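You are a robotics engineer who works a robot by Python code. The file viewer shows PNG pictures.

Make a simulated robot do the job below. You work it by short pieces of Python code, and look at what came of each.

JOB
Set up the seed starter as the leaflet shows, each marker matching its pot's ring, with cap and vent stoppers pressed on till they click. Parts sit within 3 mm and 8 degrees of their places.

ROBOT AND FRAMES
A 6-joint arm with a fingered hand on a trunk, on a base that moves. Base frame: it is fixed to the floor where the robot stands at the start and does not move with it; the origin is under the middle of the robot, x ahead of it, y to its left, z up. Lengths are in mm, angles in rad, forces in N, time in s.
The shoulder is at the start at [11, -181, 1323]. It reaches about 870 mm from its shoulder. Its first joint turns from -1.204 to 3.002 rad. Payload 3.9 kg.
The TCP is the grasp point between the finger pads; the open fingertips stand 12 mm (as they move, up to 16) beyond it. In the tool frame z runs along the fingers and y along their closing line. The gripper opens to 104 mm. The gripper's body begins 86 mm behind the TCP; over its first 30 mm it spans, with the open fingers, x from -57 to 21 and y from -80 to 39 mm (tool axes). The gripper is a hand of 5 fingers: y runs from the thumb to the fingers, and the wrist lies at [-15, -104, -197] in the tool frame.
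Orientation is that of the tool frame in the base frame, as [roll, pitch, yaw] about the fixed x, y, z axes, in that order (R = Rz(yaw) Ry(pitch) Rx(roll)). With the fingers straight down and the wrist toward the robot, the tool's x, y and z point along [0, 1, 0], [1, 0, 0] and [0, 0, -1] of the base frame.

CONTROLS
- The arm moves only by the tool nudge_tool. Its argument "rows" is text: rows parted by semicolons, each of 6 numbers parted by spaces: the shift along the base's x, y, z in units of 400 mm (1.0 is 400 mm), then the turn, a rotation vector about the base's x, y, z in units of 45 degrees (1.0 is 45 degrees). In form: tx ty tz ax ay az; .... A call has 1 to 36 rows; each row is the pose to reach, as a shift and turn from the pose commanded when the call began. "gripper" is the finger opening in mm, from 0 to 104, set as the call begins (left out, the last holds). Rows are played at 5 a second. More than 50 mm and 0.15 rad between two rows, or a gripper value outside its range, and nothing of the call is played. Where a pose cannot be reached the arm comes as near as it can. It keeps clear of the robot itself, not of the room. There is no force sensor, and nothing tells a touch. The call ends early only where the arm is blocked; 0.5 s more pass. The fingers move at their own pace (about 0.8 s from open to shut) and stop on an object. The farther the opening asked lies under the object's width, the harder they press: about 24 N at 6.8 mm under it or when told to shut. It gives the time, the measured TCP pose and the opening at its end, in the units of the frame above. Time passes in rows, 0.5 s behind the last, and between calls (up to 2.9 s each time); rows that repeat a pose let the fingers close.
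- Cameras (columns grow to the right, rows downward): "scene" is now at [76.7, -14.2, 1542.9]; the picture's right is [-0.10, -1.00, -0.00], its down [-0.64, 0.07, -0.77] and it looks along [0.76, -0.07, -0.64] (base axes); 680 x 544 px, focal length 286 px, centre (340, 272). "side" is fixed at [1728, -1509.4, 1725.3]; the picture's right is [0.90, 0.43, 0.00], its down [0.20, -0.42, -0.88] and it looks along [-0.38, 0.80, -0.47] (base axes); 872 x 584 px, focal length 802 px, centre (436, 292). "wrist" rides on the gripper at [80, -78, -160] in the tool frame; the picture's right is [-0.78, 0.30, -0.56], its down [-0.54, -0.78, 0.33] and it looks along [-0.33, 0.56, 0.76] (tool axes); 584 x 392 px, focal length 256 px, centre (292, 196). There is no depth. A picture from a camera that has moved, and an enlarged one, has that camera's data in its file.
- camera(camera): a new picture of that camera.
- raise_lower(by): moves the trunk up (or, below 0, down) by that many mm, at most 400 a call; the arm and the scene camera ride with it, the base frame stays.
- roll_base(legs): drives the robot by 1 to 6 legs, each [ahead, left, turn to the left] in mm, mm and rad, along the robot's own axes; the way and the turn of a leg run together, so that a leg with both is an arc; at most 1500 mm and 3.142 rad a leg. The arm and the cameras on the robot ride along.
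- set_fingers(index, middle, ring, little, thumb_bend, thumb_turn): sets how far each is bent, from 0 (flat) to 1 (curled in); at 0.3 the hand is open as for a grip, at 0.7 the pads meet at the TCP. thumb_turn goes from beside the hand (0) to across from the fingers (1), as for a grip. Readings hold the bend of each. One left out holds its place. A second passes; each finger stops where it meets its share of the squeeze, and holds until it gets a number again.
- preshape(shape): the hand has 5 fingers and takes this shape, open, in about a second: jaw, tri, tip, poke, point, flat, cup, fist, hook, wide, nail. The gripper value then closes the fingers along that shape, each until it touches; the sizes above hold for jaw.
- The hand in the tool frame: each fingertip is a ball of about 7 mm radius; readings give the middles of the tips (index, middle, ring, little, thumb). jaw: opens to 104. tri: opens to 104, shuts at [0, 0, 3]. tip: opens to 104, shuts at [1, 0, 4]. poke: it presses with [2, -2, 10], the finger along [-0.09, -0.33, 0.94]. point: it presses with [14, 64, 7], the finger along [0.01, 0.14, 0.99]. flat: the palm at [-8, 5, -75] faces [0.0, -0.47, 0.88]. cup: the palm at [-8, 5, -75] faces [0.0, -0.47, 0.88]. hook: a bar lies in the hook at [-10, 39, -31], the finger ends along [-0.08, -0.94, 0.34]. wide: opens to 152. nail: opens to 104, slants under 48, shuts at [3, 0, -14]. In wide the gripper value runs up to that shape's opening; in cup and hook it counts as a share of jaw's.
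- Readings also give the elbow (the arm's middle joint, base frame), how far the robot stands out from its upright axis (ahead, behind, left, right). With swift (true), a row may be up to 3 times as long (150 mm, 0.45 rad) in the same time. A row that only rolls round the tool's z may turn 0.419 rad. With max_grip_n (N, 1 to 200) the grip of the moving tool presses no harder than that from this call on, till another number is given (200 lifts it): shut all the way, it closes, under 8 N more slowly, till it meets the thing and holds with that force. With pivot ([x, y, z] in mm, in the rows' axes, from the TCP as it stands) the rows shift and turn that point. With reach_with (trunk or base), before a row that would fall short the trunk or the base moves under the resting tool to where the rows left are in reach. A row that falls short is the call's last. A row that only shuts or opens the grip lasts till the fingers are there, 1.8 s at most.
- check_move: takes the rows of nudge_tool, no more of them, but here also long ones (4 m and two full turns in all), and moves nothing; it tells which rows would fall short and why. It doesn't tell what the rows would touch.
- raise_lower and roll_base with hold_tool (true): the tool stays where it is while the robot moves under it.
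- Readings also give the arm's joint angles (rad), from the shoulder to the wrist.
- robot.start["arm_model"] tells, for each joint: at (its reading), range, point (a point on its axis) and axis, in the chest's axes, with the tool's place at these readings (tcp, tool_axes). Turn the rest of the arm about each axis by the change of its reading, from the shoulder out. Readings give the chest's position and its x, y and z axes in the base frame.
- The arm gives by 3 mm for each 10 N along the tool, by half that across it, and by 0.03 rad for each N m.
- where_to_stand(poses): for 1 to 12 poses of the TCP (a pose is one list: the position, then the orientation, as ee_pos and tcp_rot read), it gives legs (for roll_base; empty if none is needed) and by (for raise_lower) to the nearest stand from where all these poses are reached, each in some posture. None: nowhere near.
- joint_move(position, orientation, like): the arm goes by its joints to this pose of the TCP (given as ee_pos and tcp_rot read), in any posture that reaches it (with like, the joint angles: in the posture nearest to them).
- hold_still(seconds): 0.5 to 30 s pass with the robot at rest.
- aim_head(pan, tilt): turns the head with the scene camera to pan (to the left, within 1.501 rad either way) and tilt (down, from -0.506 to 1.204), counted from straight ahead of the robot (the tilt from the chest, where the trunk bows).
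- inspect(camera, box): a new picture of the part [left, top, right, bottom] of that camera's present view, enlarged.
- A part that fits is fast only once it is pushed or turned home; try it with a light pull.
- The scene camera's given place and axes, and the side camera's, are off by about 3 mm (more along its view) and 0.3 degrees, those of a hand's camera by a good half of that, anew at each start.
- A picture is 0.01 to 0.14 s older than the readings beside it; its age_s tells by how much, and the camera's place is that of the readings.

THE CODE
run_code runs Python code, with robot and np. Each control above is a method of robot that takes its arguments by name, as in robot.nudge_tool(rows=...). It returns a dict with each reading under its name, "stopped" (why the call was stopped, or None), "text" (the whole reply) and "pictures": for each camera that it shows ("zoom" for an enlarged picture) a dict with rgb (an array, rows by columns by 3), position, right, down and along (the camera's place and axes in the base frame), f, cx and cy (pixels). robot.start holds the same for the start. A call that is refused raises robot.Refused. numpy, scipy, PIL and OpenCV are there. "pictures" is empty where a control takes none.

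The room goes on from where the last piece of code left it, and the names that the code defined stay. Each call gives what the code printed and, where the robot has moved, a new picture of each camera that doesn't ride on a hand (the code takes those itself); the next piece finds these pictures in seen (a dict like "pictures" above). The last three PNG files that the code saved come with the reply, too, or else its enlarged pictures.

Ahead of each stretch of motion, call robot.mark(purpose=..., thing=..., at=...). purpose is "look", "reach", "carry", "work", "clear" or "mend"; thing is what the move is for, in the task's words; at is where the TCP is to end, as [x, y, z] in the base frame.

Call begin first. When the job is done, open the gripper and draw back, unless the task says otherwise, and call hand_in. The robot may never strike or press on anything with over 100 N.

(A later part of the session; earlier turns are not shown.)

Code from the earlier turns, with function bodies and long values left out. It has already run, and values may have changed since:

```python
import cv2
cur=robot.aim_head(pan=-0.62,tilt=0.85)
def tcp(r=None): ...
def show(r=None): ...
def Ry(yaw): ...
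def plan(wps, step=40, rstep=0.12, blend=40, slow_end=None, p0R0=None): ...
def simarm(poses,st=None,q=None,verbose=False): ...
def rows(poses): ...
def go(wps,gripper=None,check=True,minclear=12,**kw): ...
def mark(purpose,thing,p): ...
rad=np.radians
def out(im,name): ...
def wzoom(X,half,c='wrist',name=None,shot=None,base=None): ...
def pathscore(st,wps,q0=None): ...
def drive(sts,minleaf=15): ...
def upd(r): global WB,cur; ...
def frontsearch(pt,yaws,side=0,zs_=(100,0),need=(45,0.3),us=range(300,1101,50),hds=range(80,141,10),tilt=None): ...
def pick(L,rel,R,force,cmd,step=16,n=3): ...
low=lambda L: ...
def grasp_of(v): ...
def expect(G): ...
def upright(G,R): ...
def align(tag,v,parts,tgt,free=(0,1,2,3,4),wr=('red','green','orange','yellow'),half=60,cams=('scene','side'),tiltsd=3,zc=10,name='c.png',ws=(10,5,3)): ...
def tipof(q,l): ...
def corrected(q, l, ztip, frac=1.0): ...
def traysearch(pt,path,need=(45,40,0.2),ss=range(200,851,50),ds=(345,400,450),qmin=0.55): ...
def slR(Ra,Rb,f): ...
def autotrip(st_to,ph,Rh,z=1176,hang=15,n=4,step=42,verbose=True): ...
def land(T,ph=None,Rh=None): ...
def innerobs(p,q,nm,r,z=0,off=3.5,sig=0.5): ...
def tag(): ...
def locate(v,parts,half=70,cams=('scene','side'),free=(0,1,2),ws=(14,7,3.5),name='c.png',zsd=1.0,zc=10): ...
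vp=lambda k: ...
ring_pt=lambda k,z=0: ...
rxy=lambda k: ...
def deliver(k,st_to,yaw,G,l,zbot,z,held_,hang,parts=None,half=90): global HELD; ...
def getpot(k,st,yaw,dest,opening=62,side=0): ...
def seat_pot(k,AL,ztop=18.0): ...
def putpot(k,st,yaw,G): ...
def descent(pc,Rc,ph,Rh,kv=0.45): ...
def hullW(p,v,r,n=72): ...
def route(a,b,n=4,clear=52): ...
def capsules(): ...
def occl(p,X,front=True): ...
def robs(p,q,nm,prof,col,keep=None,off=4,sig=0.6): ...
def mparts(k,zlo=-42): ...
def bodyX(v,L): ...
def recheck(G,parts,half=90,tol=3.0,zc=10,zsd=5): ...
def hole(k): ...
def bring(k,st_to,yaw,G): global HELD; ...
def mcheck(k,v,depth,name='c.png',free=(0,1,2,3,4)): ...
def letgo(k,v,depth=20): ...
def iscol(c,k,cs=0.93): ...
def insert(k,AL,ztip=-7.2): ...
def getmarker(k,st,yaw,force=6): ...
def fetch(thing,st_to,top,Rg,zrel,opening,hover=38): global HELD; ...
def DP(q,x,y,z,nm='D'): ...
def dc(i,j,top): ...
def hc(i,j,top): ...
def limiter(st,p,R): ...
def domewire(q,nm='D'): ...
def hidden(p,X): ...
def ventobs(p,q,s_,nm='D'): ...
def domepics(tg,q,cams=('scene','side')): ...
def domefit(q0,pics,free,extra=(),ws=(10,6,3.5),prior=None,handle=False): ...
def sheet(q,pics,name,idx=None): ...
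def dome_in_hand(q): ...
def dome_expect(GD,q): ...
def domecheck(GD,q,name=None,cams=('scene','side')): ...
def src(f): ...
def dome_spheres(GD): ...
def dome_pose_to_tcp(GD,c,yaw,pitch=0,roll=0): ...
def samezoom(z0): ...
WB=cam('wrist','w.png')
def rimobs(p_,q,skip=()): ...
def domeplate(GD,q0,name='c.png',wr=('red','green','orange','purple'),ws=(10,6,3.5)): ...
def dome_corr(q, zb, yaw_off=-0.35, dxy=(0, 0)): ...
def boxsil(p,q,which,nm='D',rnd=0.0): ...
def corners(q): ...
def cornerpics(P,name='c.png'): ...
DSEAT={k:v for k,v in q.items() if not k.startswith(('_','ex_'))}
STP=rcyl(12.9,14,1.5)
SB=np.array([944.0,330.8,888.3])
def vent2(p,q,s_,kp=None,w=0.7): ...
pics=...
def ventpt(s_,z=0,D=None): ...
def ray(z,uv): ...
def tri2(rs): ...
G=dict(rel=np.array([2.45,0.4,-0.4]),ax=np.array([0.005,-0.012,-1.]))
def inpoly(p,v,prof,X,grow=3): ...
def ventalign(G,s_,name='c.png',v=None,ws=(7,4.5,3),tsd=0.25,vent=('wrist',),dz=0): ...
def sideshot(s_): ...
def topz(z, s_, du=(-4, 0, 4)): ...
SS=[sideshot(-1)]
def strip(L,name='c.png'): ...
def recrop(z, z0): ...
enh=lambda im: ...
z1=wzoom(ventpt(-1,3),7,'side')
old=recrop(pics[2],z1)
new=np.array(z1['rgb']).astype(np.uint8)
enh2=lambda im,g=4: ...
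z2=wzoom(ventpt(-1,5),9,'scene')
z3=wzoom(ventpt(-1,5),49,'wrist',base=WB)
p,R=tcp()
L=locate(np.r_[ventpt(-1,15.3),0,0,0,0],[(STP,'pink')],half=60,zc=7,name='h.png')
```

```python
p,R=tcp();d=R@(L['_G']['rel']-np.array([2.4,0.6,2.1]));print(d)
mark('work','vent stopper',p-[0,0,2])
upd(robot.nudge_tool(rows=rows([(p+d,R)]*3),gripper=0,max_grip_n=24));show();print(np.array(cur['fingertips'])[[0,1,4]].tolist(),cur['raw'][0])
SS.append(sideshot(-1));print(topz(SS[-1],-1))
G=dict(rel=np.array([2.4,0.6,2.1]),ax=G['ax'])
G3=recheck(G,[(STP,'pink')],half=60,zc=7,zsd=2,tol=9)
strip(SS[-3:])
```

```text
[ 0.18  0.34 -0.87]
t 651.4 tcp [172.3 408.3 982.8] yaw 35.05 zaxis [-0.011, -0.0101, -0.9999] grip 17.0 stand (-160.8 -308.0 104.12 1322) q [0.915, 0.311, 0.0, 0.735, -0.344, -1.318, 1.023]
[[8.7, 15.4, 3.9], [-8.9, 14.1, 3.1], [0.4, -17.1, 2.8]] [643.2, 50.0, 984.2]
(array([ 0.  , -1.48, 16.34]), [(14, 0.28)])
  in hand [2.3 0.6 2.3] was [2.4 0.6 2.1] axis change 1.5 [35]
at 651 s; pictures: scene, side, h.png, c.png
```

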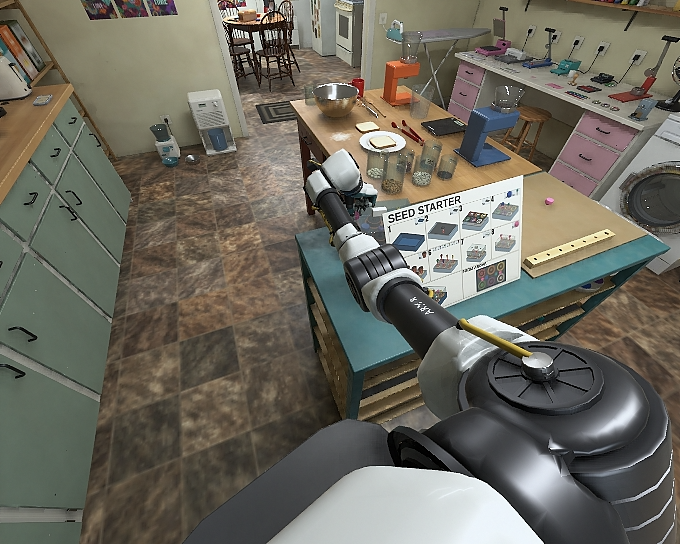

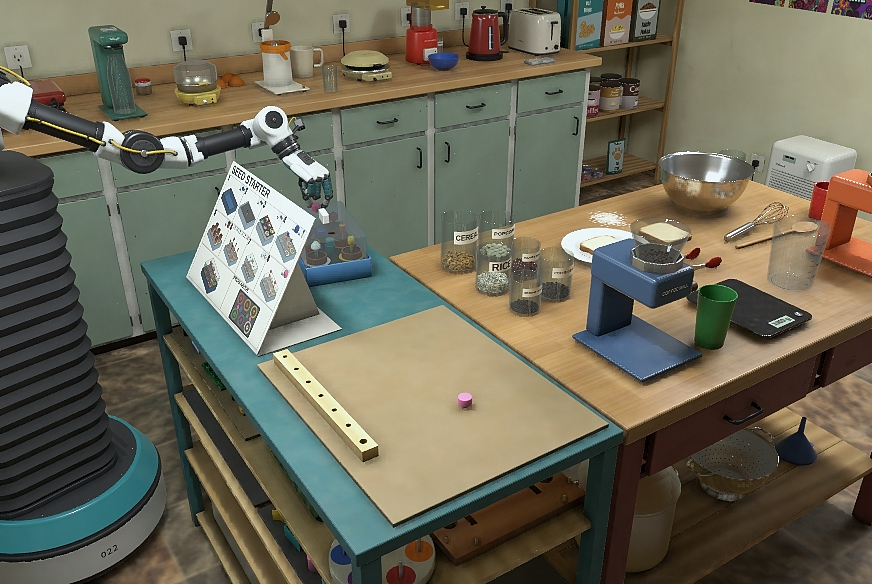

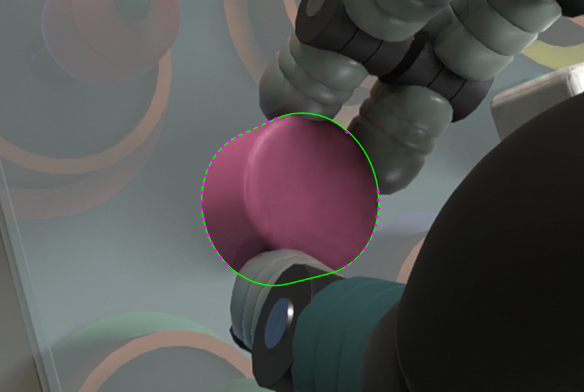

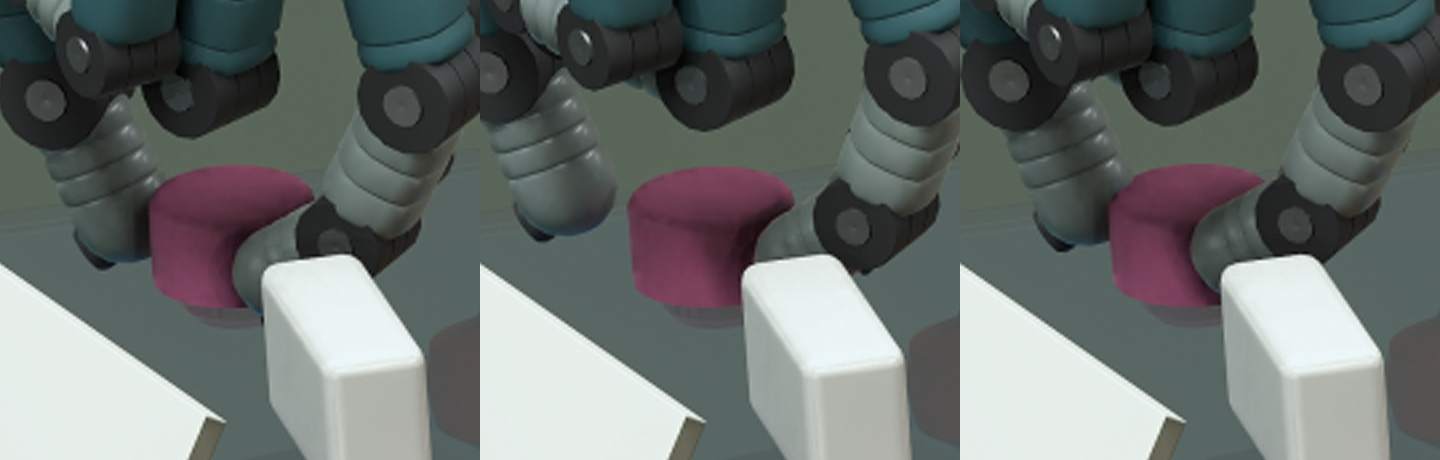

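```python
p,R=tcp()
upd(robot.nudge_tool(rows=rows([(p+[0,-0.04*z,-z],R) for z in(3,6.5,9.5,12)])));show();print(np.array(cur['fingertips'])[[0,1,4]].tolist(),cur['raw'][0])
SS.append(sideshot(-1));print(topz(SS[-1],-1))
G3=recheck(G,[(STP,'pink')],half=60,zc=7,zsd=2,tol=9)
strip(SS[-3:])
```

```text
t 652.4 tcp [173.4 407.8 980.9] yaw 34.98 zaxis [-0.0064, 0.0023, -1.0] grip 15.9 stand (-160.8 -308.0 104.12 1323) q [0.915, 0.311, 0.0, 0.719, -0.351, -1.293, 1.033]
[[9.2, 15.3, 4.7], [-8.8, 13.8, 3.1], [0.4, -17.1, 2.8]] [644.2, 49.5, 980.5]
(array([ 0.  , -1.43, 14.83]), [(14, 0.28)])
  in hand [2.5 0.4 1.7] was [2.4 0.6 2.1] axis change 1.0 [39]
at 652 s; pictures: scene, side, h.png, c.png
```

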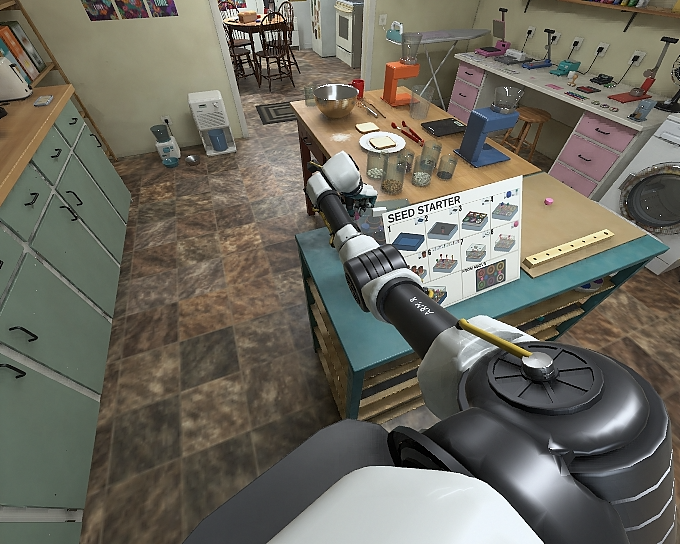

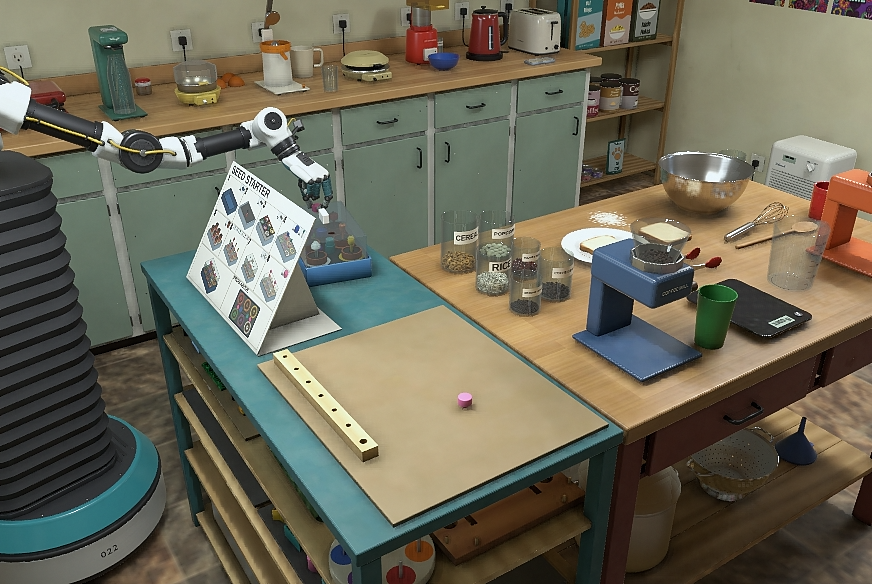

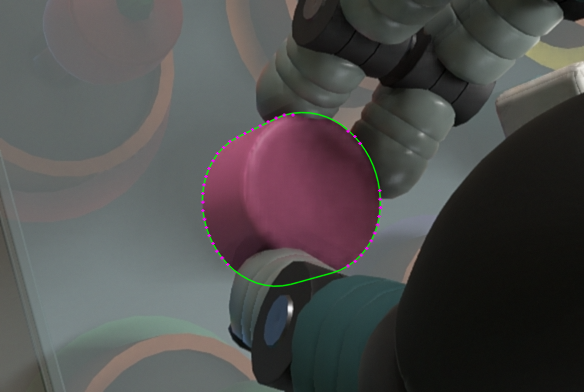

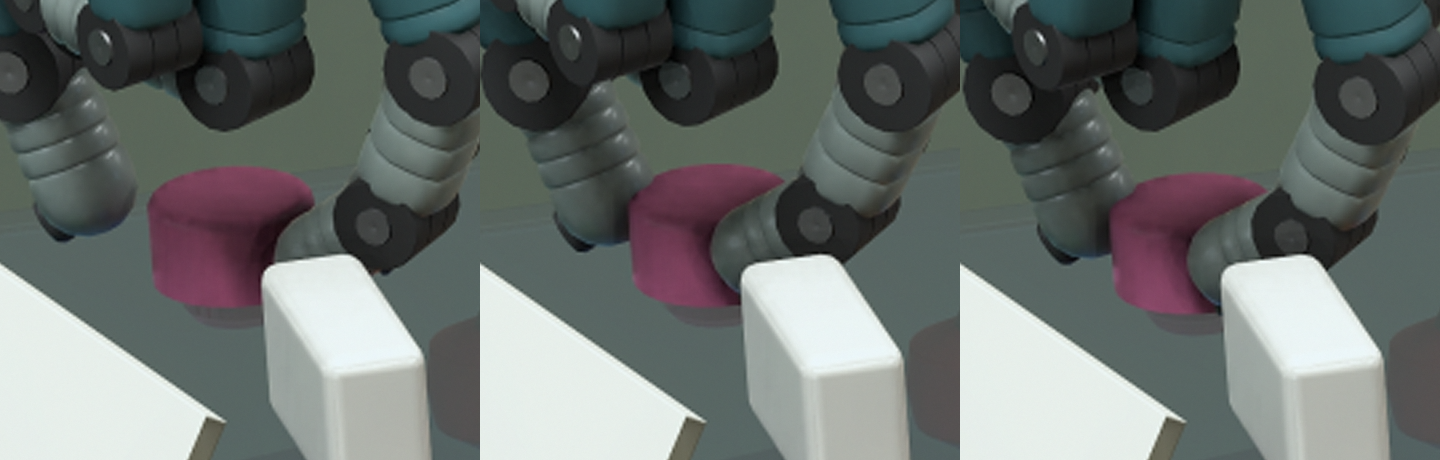

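```python
ZA=wzoom(DP(DSEAT,-90,20,0),40,'side')
p,R=tcp()
upd(robot.nudge_tool(rows=rows([(p+[0,0.04*min(z,10),z],R) for z in(5,9.5,13)])));show();print(np.array(cur['fingertips'])[[0,1,4]].tolist(),cur['raw'][0])
SS.append(sideshot(-1));print(topz(SS[-1],-1))
ZB=wzoom(DP(DSEAT,-90,20,0),40,'side')
G3=recheck(G,[(STP,'pink')],half=60,zc=7,zsd=2,tol=9)
out(np.hstack([enh2(np.array(z['rgb']),2) for z in (ZA,ZB)]),'c.png')
```

```text
t 654.0 tcp [174.4 408.6 984. ] yaw 35.05 zaxis [-0.0089, -0.0093, -0.9999] grip 14.6 stand (-160.7 -308.0 104.12 1322) q [0.913, 0.312, 0.0, 0.74, -0.346, -1.319, 1.023]
[[9.2, 15.2, 3.8], [-8.7, 13.8, 4.1], [0.4, -17.1, 2.8]] [644.5, 48.7, 983.5]
(array([ 0.  , -1.19, 16.09]), [(13, 0.3)])
  in hand [2.4 0.6 2.5] was [2.4 0.6 2.1] axis change 1.4 [36]
at 654 s; pictures: scene, side, h.png, c.png
```

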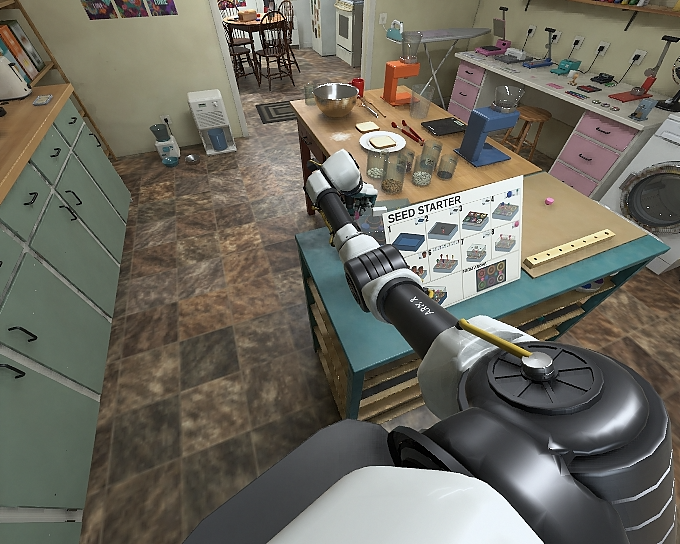

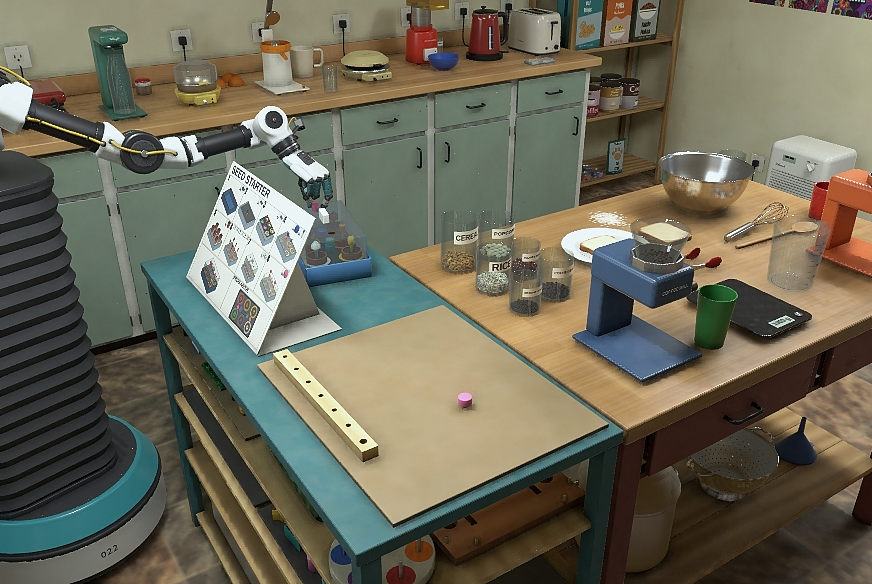

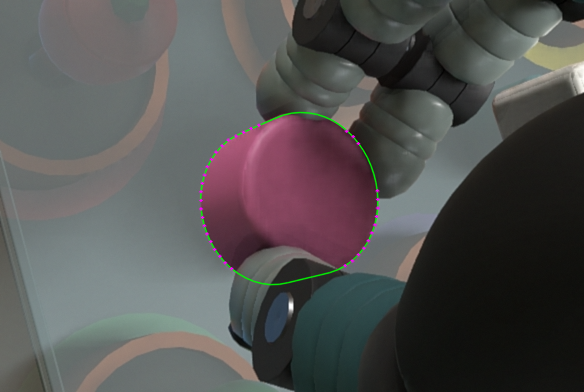

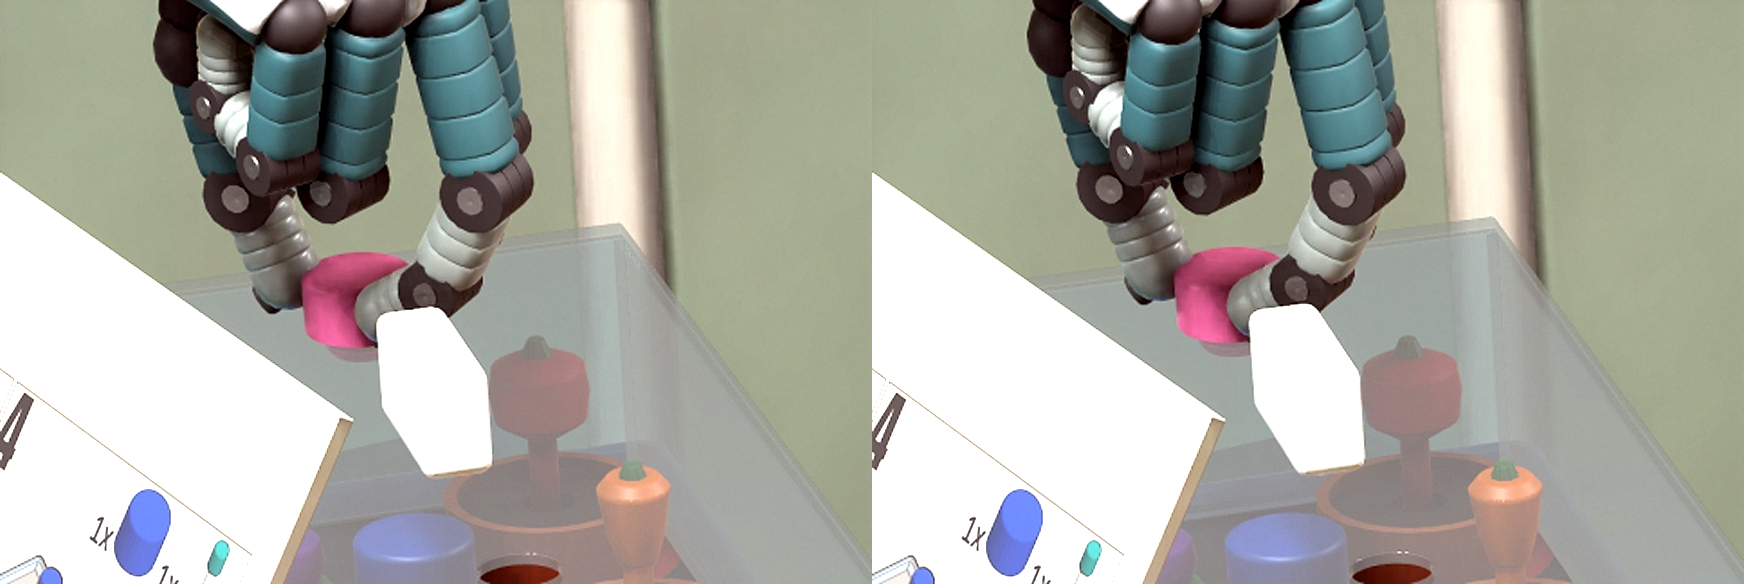

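```python
p,R=tcp()
upd(robot.nudge_tool(rows=rows([(p+[0,0,-z],R) for z in(1.5,2.6)]),max_grip_n=8));show()
HELD=[]
RgB=Ry(80);stB=(520,-345,rad(110));pgB=SB+[0,0,0.8]
for z_ in(1178,1200,1222):
    T=autotrip(stB,pgB+[0,0,38],RgB,z=z_)
    if T and T['ok'] and min(T['info'][5][0],T['info'][7][0])>36:break
assert T['ok']
p,R=tcp()
mark('clear','vent stopper',p+[0,0,80])
P_=[(p,R),(p,R)]+plan(T['wps'],step=T['step'],rstep=0.135)
print(simarm(P_),[x[0].round() for x in P_])
upd(robot.nudge_tool(rows=rows(P_),gripper=46));show()
SS.append(sideshot(-1));print(topz(SS[-1],-1));strip(SS[-4:][::1][1:])
```

```text
t 654.9 tcp [174.9 408.7 981.6] yaw 35.11 zaxis [-0.0098, -0.0091, -0.9999] grip 16.7 stand (-160.7 -308.0 104.12 1322) q [0.913, 0.311, 0.0, 0.733, -0.347, -1.314, 1.025]
trip (0.5, 0.5, 0.45, 8, 9, [68.52, 109.72, 0.34], [51.0, 73.0, 183.0, 511.0], [225.33, 131.91, 0.37], 684) True
(array([ 67.99, 109.  ,   0.34]), array([ 0.99,  0.59,  0.  ,  1.18,  0.05, -1.66,  0.47])) [array([175., 409., 982.]), array([175., 409., 982.]), array([176., 408., 998.]), array([ 178.,  407., 1032.]), array([ 186.,  402., 1071.]), array([ 204.,  392., 1106.]), array([ 226.,  380., 1139.]), array([ 240.,  372., 1159.]), array([ 247.,  368., 1170.]), array([ 253.,  365., 1178.])]
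t 658.4 tcp [ 252.3  363.1 1177.2] yaw 54.53 zaxis [-0.0037, -0.0056, -1.0] grip 44.6 stand (-160.8 -308.0 104.12 1322) q [0.967, 0.604, 0.0, 1.248, 0.063, -1.698, 0.483]
(array([ 0.  , -1.47, 14.9 ]), [(30, 0.32)])
at 658 s; pictures: scene, side, c.png
```

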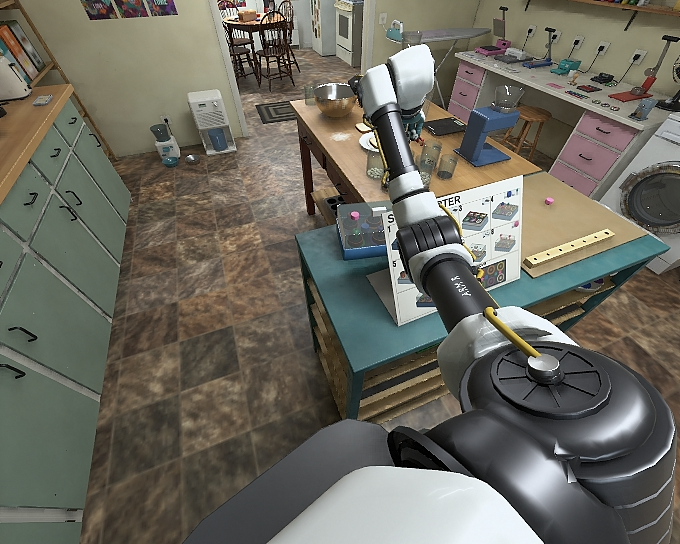

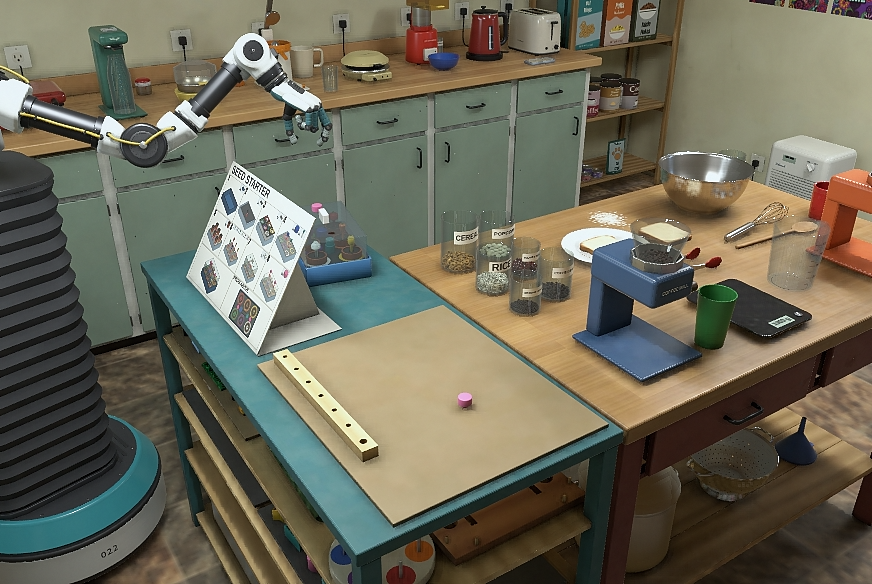

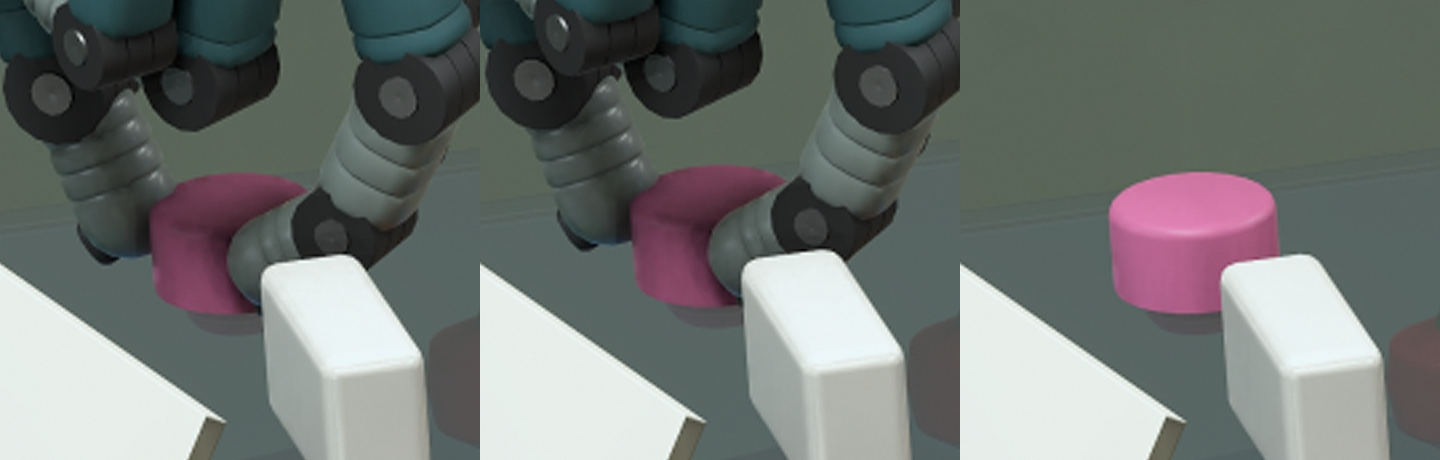

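```python
VP0=wzoom(ventpt(1,6),14,'side')   # the right vent, still empty, in the fixed camera
mark('reach','vent stopper',pgB)
drive(T['sts'])
land(T)
L=locate(np.r_[SB[:2],887.3,0,0,0,0],[(STP,'pink')],half=60,zc=7)
```

```text
t 665.4 tcp [ 858.2  368.1 1177. ] yaw 60.54 zaxis [-0.0058, -0.0026, -1.0] grip 44.6 stand (515.8 -342.1 110.37 1322) q [0.967, 0.604, 0.0, 1.246, 0.063, -1.698, 0.483]
clear [ 51.  72. 183. 511.] None
t 667.7 tcp [943.1 332.6 926.9] yaw 80.19 zaxis [0.0008, 0.0035, -1.0] grip 44.6 stand (515.8 -342.1 110.37 1322) q [0.37, 0.813, 0.0, 1.143, 0.585, -1.0, 0.265]
  part [942.9  332.1  886.87   0.     0.  ] hand corr [ 0.  -0.8 -0.1] in tool [ 0.27  0.07 39.94] [(35, 0.2), (54, 0.18), (41, 0.18)]
at 668 s; pictures: scene, side, c.png
```

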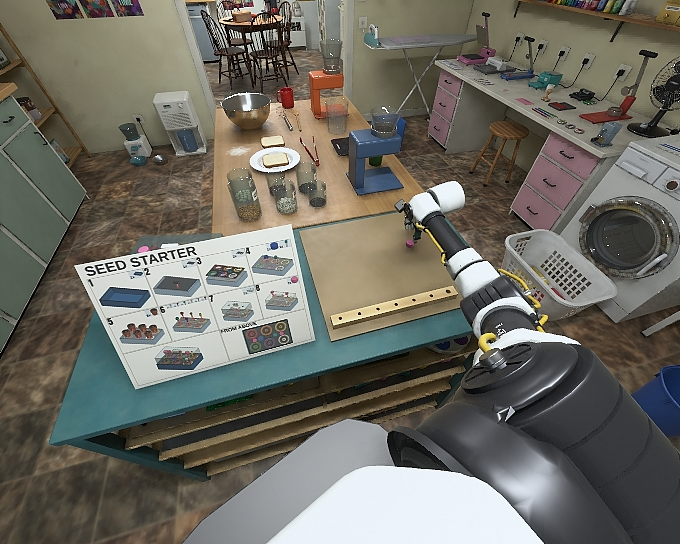

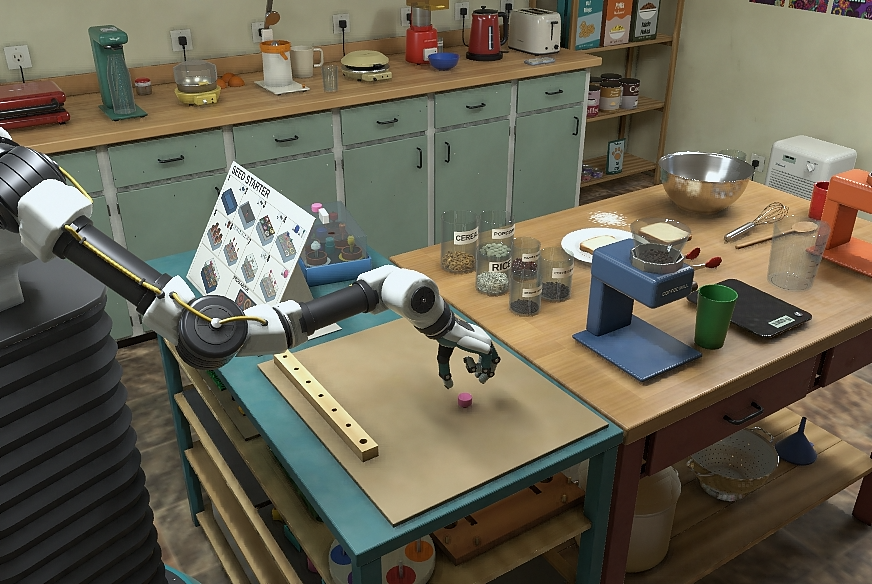

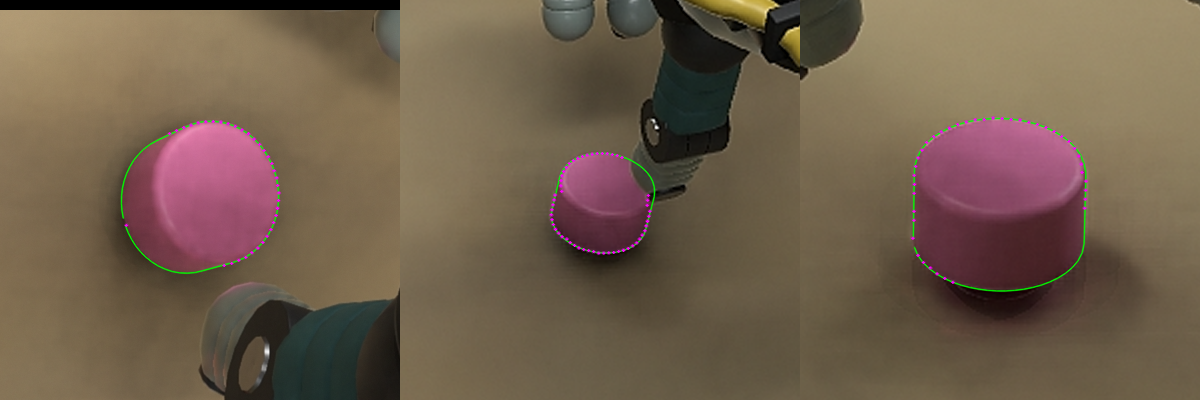

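```python
p,_=tcp();pg=p+L['_d']-RgB@np.array([2.3,0.4,1.7]);h_=p[2]-pg[2]
go([(pg+[0,0,h_*0.5],RgB),(pg,RgB)],step=16,blend=6,slow_end=5)
L=locate(L['o'],[(STP,'pink')],half=60,zc=7)
```

```text
t 668.9 tcp [943.9 329.2 890.1] yaw 79.71 zaxis [-0.0007, -0.0006, -1.0] grip 44.6 stand (515.8 -342.1 110.37 1322) q [0.389, 0.761, 0.0, 1.03, 0.559, -0.913, 0.22]
  part [942.75 331.45 886.92   0.     0.  ] hand corr [ 0.9  0.5 -0.1] in tool [2.35 1.38 3.07] [(33, 0.19), (40, 0.13), (29, 0.19)]
at 669 s; pictures: scene, side, c.png
```

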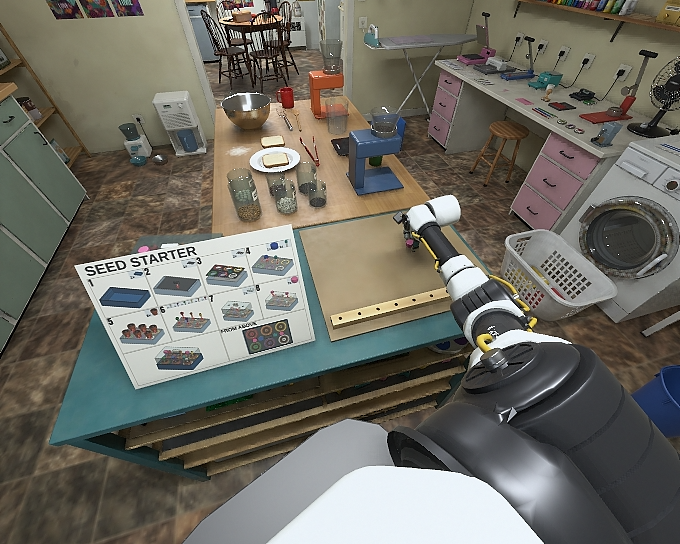

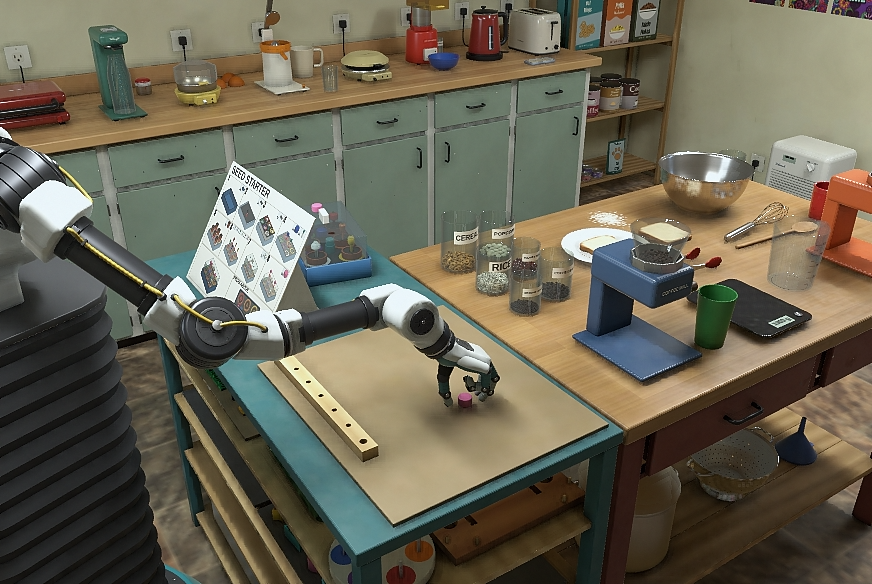

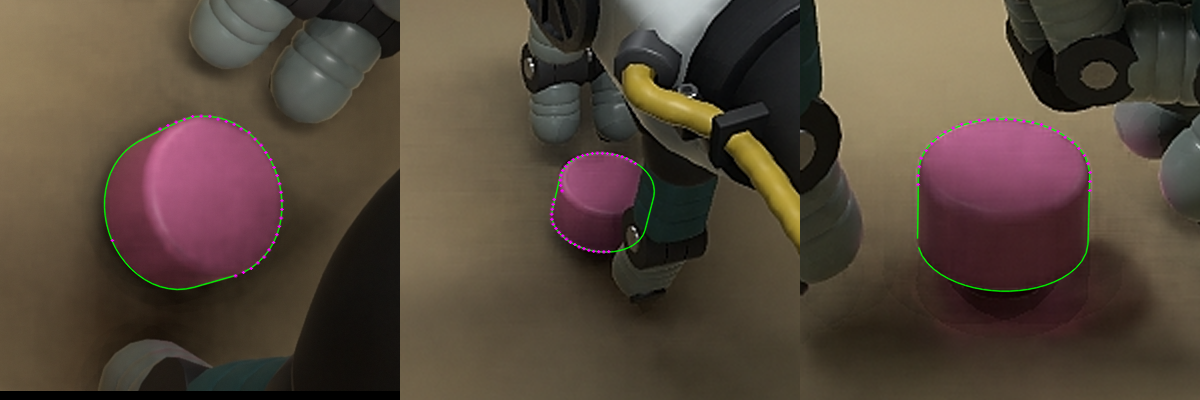

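```python
p,R=tcp();d=R@(L['_G']['rel']-np.array([2.3,0.4,1.5]));print(d)
upd(robot.nudge_tool(rows=rows([(p+d,R)]*3),gripper=10,max_grip_n=9));show();print(np.array(cur['fingertips'])[[0,1,4]].tolist())
L2=locate(L['o'],[(STP,'pink')],half=55,zc=7,free=(0,1,2,3,4),zsd=2)
G=dict(rel=L2['_G']['rel'],ax=tcp()[1].T@np.array([0,0,1.]))
G1=recheck(G,[(STP,'pink')],half=60,zc=7,zsd=2)
```

```text
[ 0.12  0.97 -1.57]
t 670.0 tcp [946.6 331.  887.6] yaw 79.69 zaxis [-0.0002, -0.0002, -1.0] grip 19.4 stand (515.8 -342.1 110.37 1322) q [0.398, 0.756, 0.0, 1.018, 0.555, -0.906, 0.215]
[[9.0, 16.1, 3.7], [-9.0, 14.9, 4.5], [0.2, -18.9, 2.8]]
  part [944.21 330.56 887.05  -0.03  -0.78] hand corr [-0.7 -0.2  0.2] in tool [ 1.59 -0.49  0.67] [(27, 0.33), (31, 0.11), (21, 0.13)]
  in hand [ 1.6 -0.4  0.6] was [ 1.6 -0.5  0.7] axis change 1.1 [29]
at 670 s; pictures: scene, side, c.png, h.png
```

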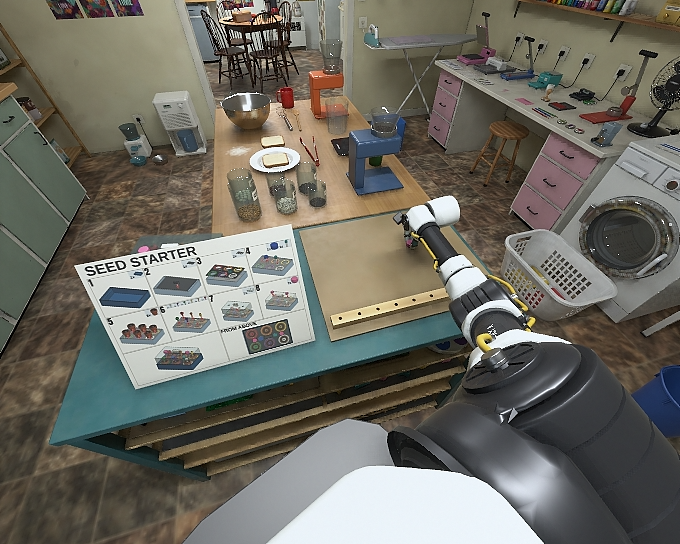

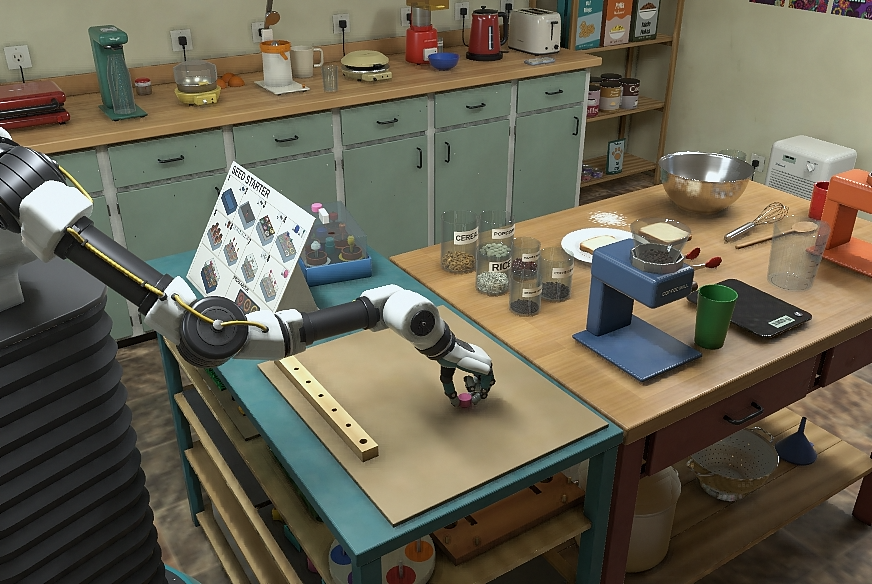

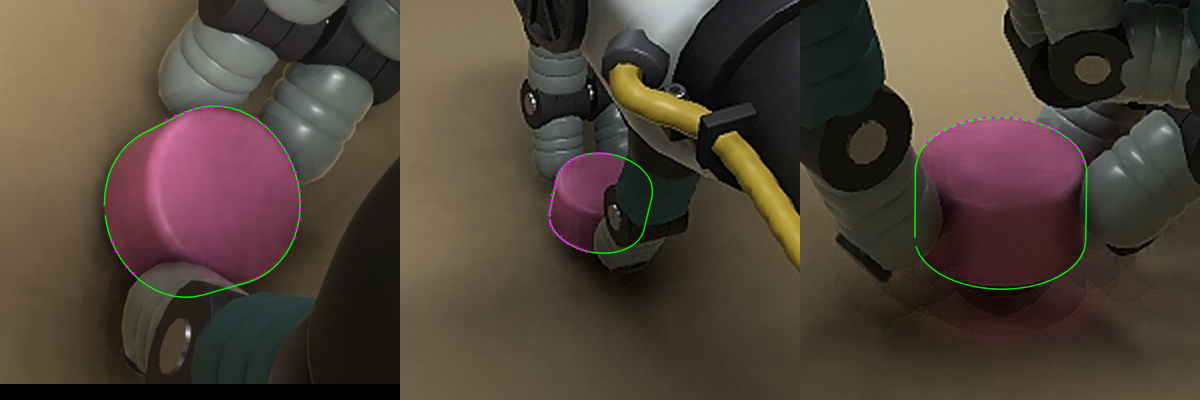

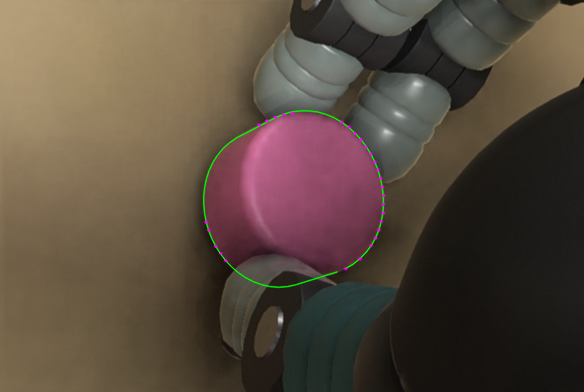

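```python
HELD=[[2,0,10,15]]
Rh=upright(G,Ry(15));ph=ventpt(1,40)-Rh@G['rel']
for st in [(-400,85,55),(-390,70,56),(-380,60,58),(-400,100,55)]:
    s4=(st[0],st[1],rad(st[2]),1323);print(st,pathscore(s4,[([ph[0],ph[1],z],Rh) for z in (1080,968)]))
for z_ in(1190,1210,1230):
    T=autotrip((-398,85,rad(55)),ph,Rh,z=z_,hang=23)
    if T and T['ok'] and min(T['info'][5][0],T['info'][7][0])>36:break
mark('carry','vent stopper',ph-[0,0,26])
assert T['ok'];go(T['wps'],step=T['step'],rstep=0.135)
G1=recheck(G,[(STP,'pink')],half=60,zc=7,zsd=2)
```

```text
(-400, 85, 55) [49.21 83.73  0.61  0.79]
(-390, 70, 56) [45.21 81.14  0.6   0.8 ]
(-380, 60, 58) [40.21 76.52  0.56  0.87]
(-400, 100, 55) [49.3  78.54  0.57  0.88]
trip (0.75, 0.5, 0.45, 12, 7, [151.54, 130.01, 0.36], [50.0, 41.0, 142.0, 268.0], [52.94, 87.2, 0.38], 1168) True
t 673.3 tcp [ 746.4  393.5 1189.6] yaw 75.46 zaxis [0.0007, -0.0032, -1.0] grip 18.1 stand (515.8 -342.1 110.37 1322) q [1.07, 0.4, 0.0, 1.201, -0.002, -1.679, 0.316]
  in hand [ 1.7 -0.   1.2] was [ 1.6 -0.5  0.7] axis change 1.1 [35]
at 673 s; pictures: scene, side, h.png
```

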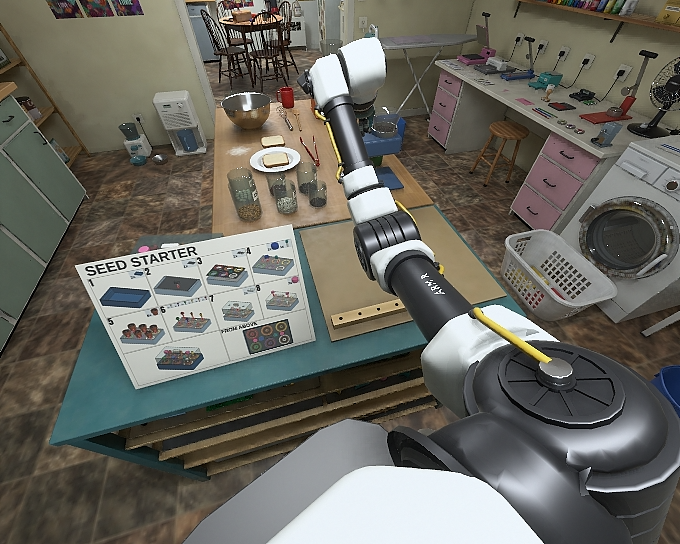

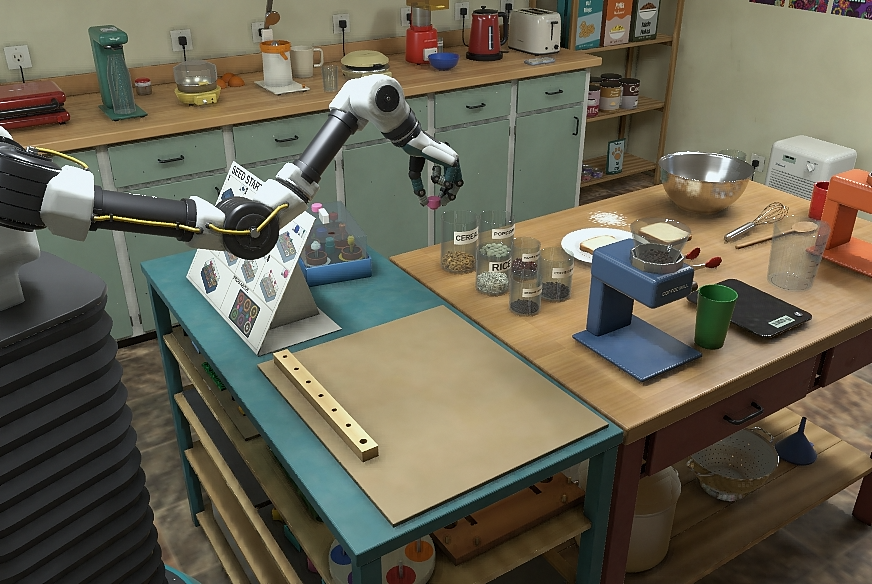

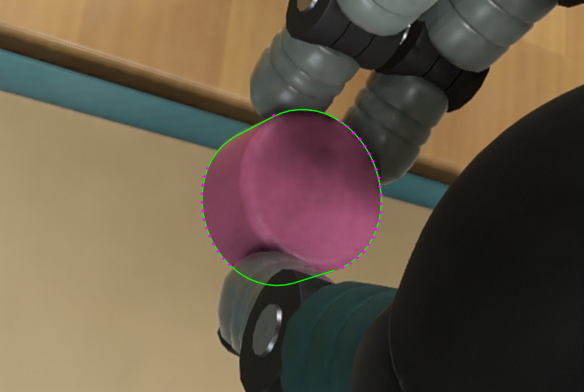

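```python
drive(T['sts'])
G2=recheck(G1,[(STP,'pink')],half=60,zc=7,zsd=2);print(G1['ax'],G2['ax'])
```

```text
t 680.9 tcp [ 335.5  311.3 1189.1] yaw 20.33 zaxis [-0.0035, -0.0037, -1.0] grip 17.6 stand (-396.2 78.4 55.59 1322) q [1.07, 0.401, 0.0, 1.197, -0.003, -1.681, 0.316]
clear [ 50.  48. 142. 268.] None
  in hand [ 1.8 -0.5  0.7] was [ 1.7 -0.   1.2] axis change 0.5 [43]
[ 0.01  0.02 -1.  ] [ 0.02  0.02 -1.  ]
at 681 s; pictures: scene, side, h.png
```

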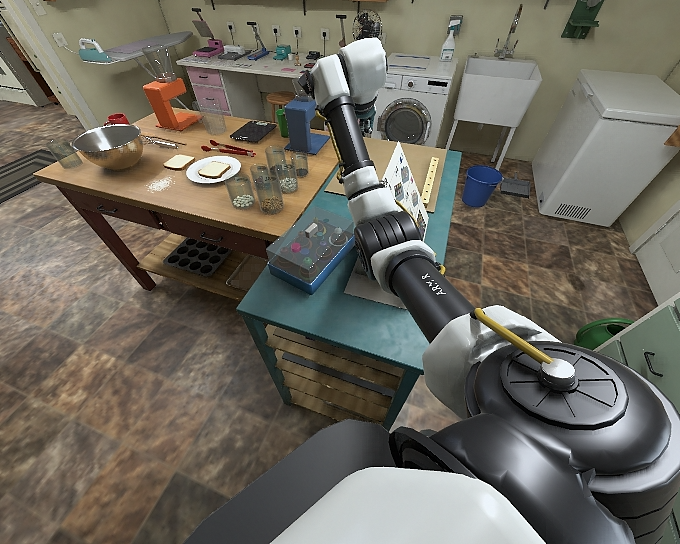

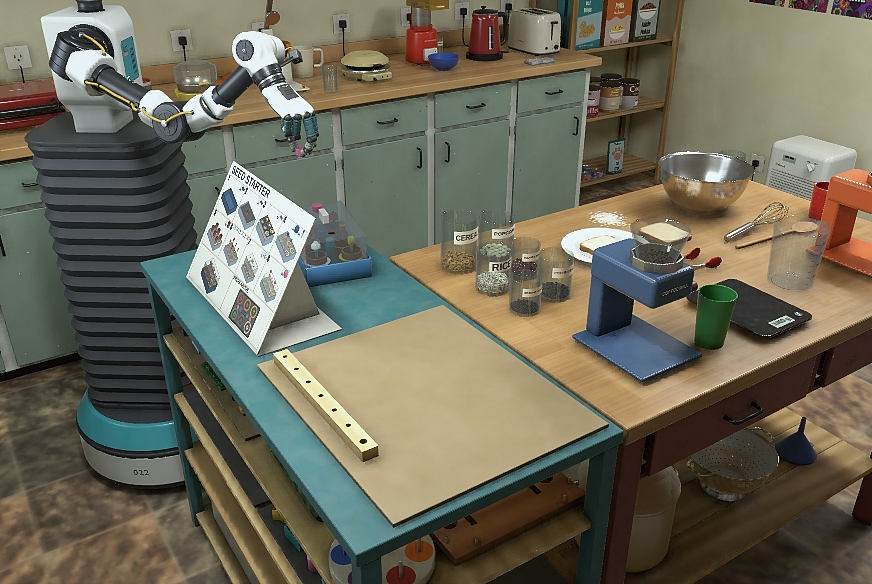

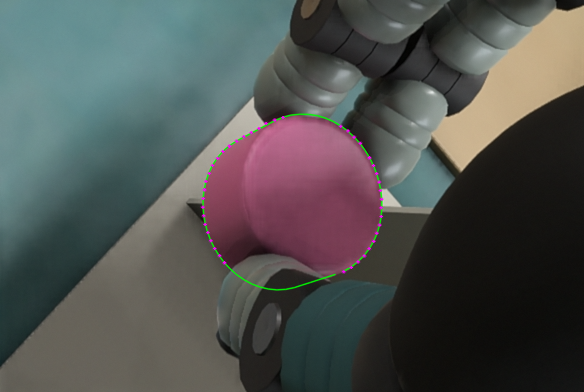

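```python
G=dict(rel=np.array([1.7,-0.3,0.9]),ax=np.array([0.006,0.008,-1.]))
Rh=upright(G,Ry(15));ph=ventpt(1,40)-Rh@G['rel']
land(T,ph,Rh)
q=ventalign(G,1,vent=('wrist','side','scene'),ws=(9,5,3),tsd=0.5)
```

```text
t 683.1 tcp [ 319.4  373.  1005.5] yaw 14.93 zaxis [0.0025, 0.0067, -1.0] grip 18.0 stand (-396.1 78.3 55.59 1322) q [0.873, 0.237, 0.0, 0.942, -0.187, -1.262, 0.576]
  D [244.44 393.19 965.19 -12.24] top-vent [-1.01 -2.11 40.86] tilt [-0.3  0.6] peg tip [-1.21 -2.2  21.06]
  pts [(46, 0.84), (0, None), (17, 0.19), (19, 0.35), (0, None), (30, 0.44)] [(16, 0.16), (9, 3.1), (8, 0.35), (18, 0.27), (6, 0.52), (22, 0.17), (4, 2.62), (22, 0.41), (22, 0.52)]
at 683 s; pictures: scene, side, c.png
```

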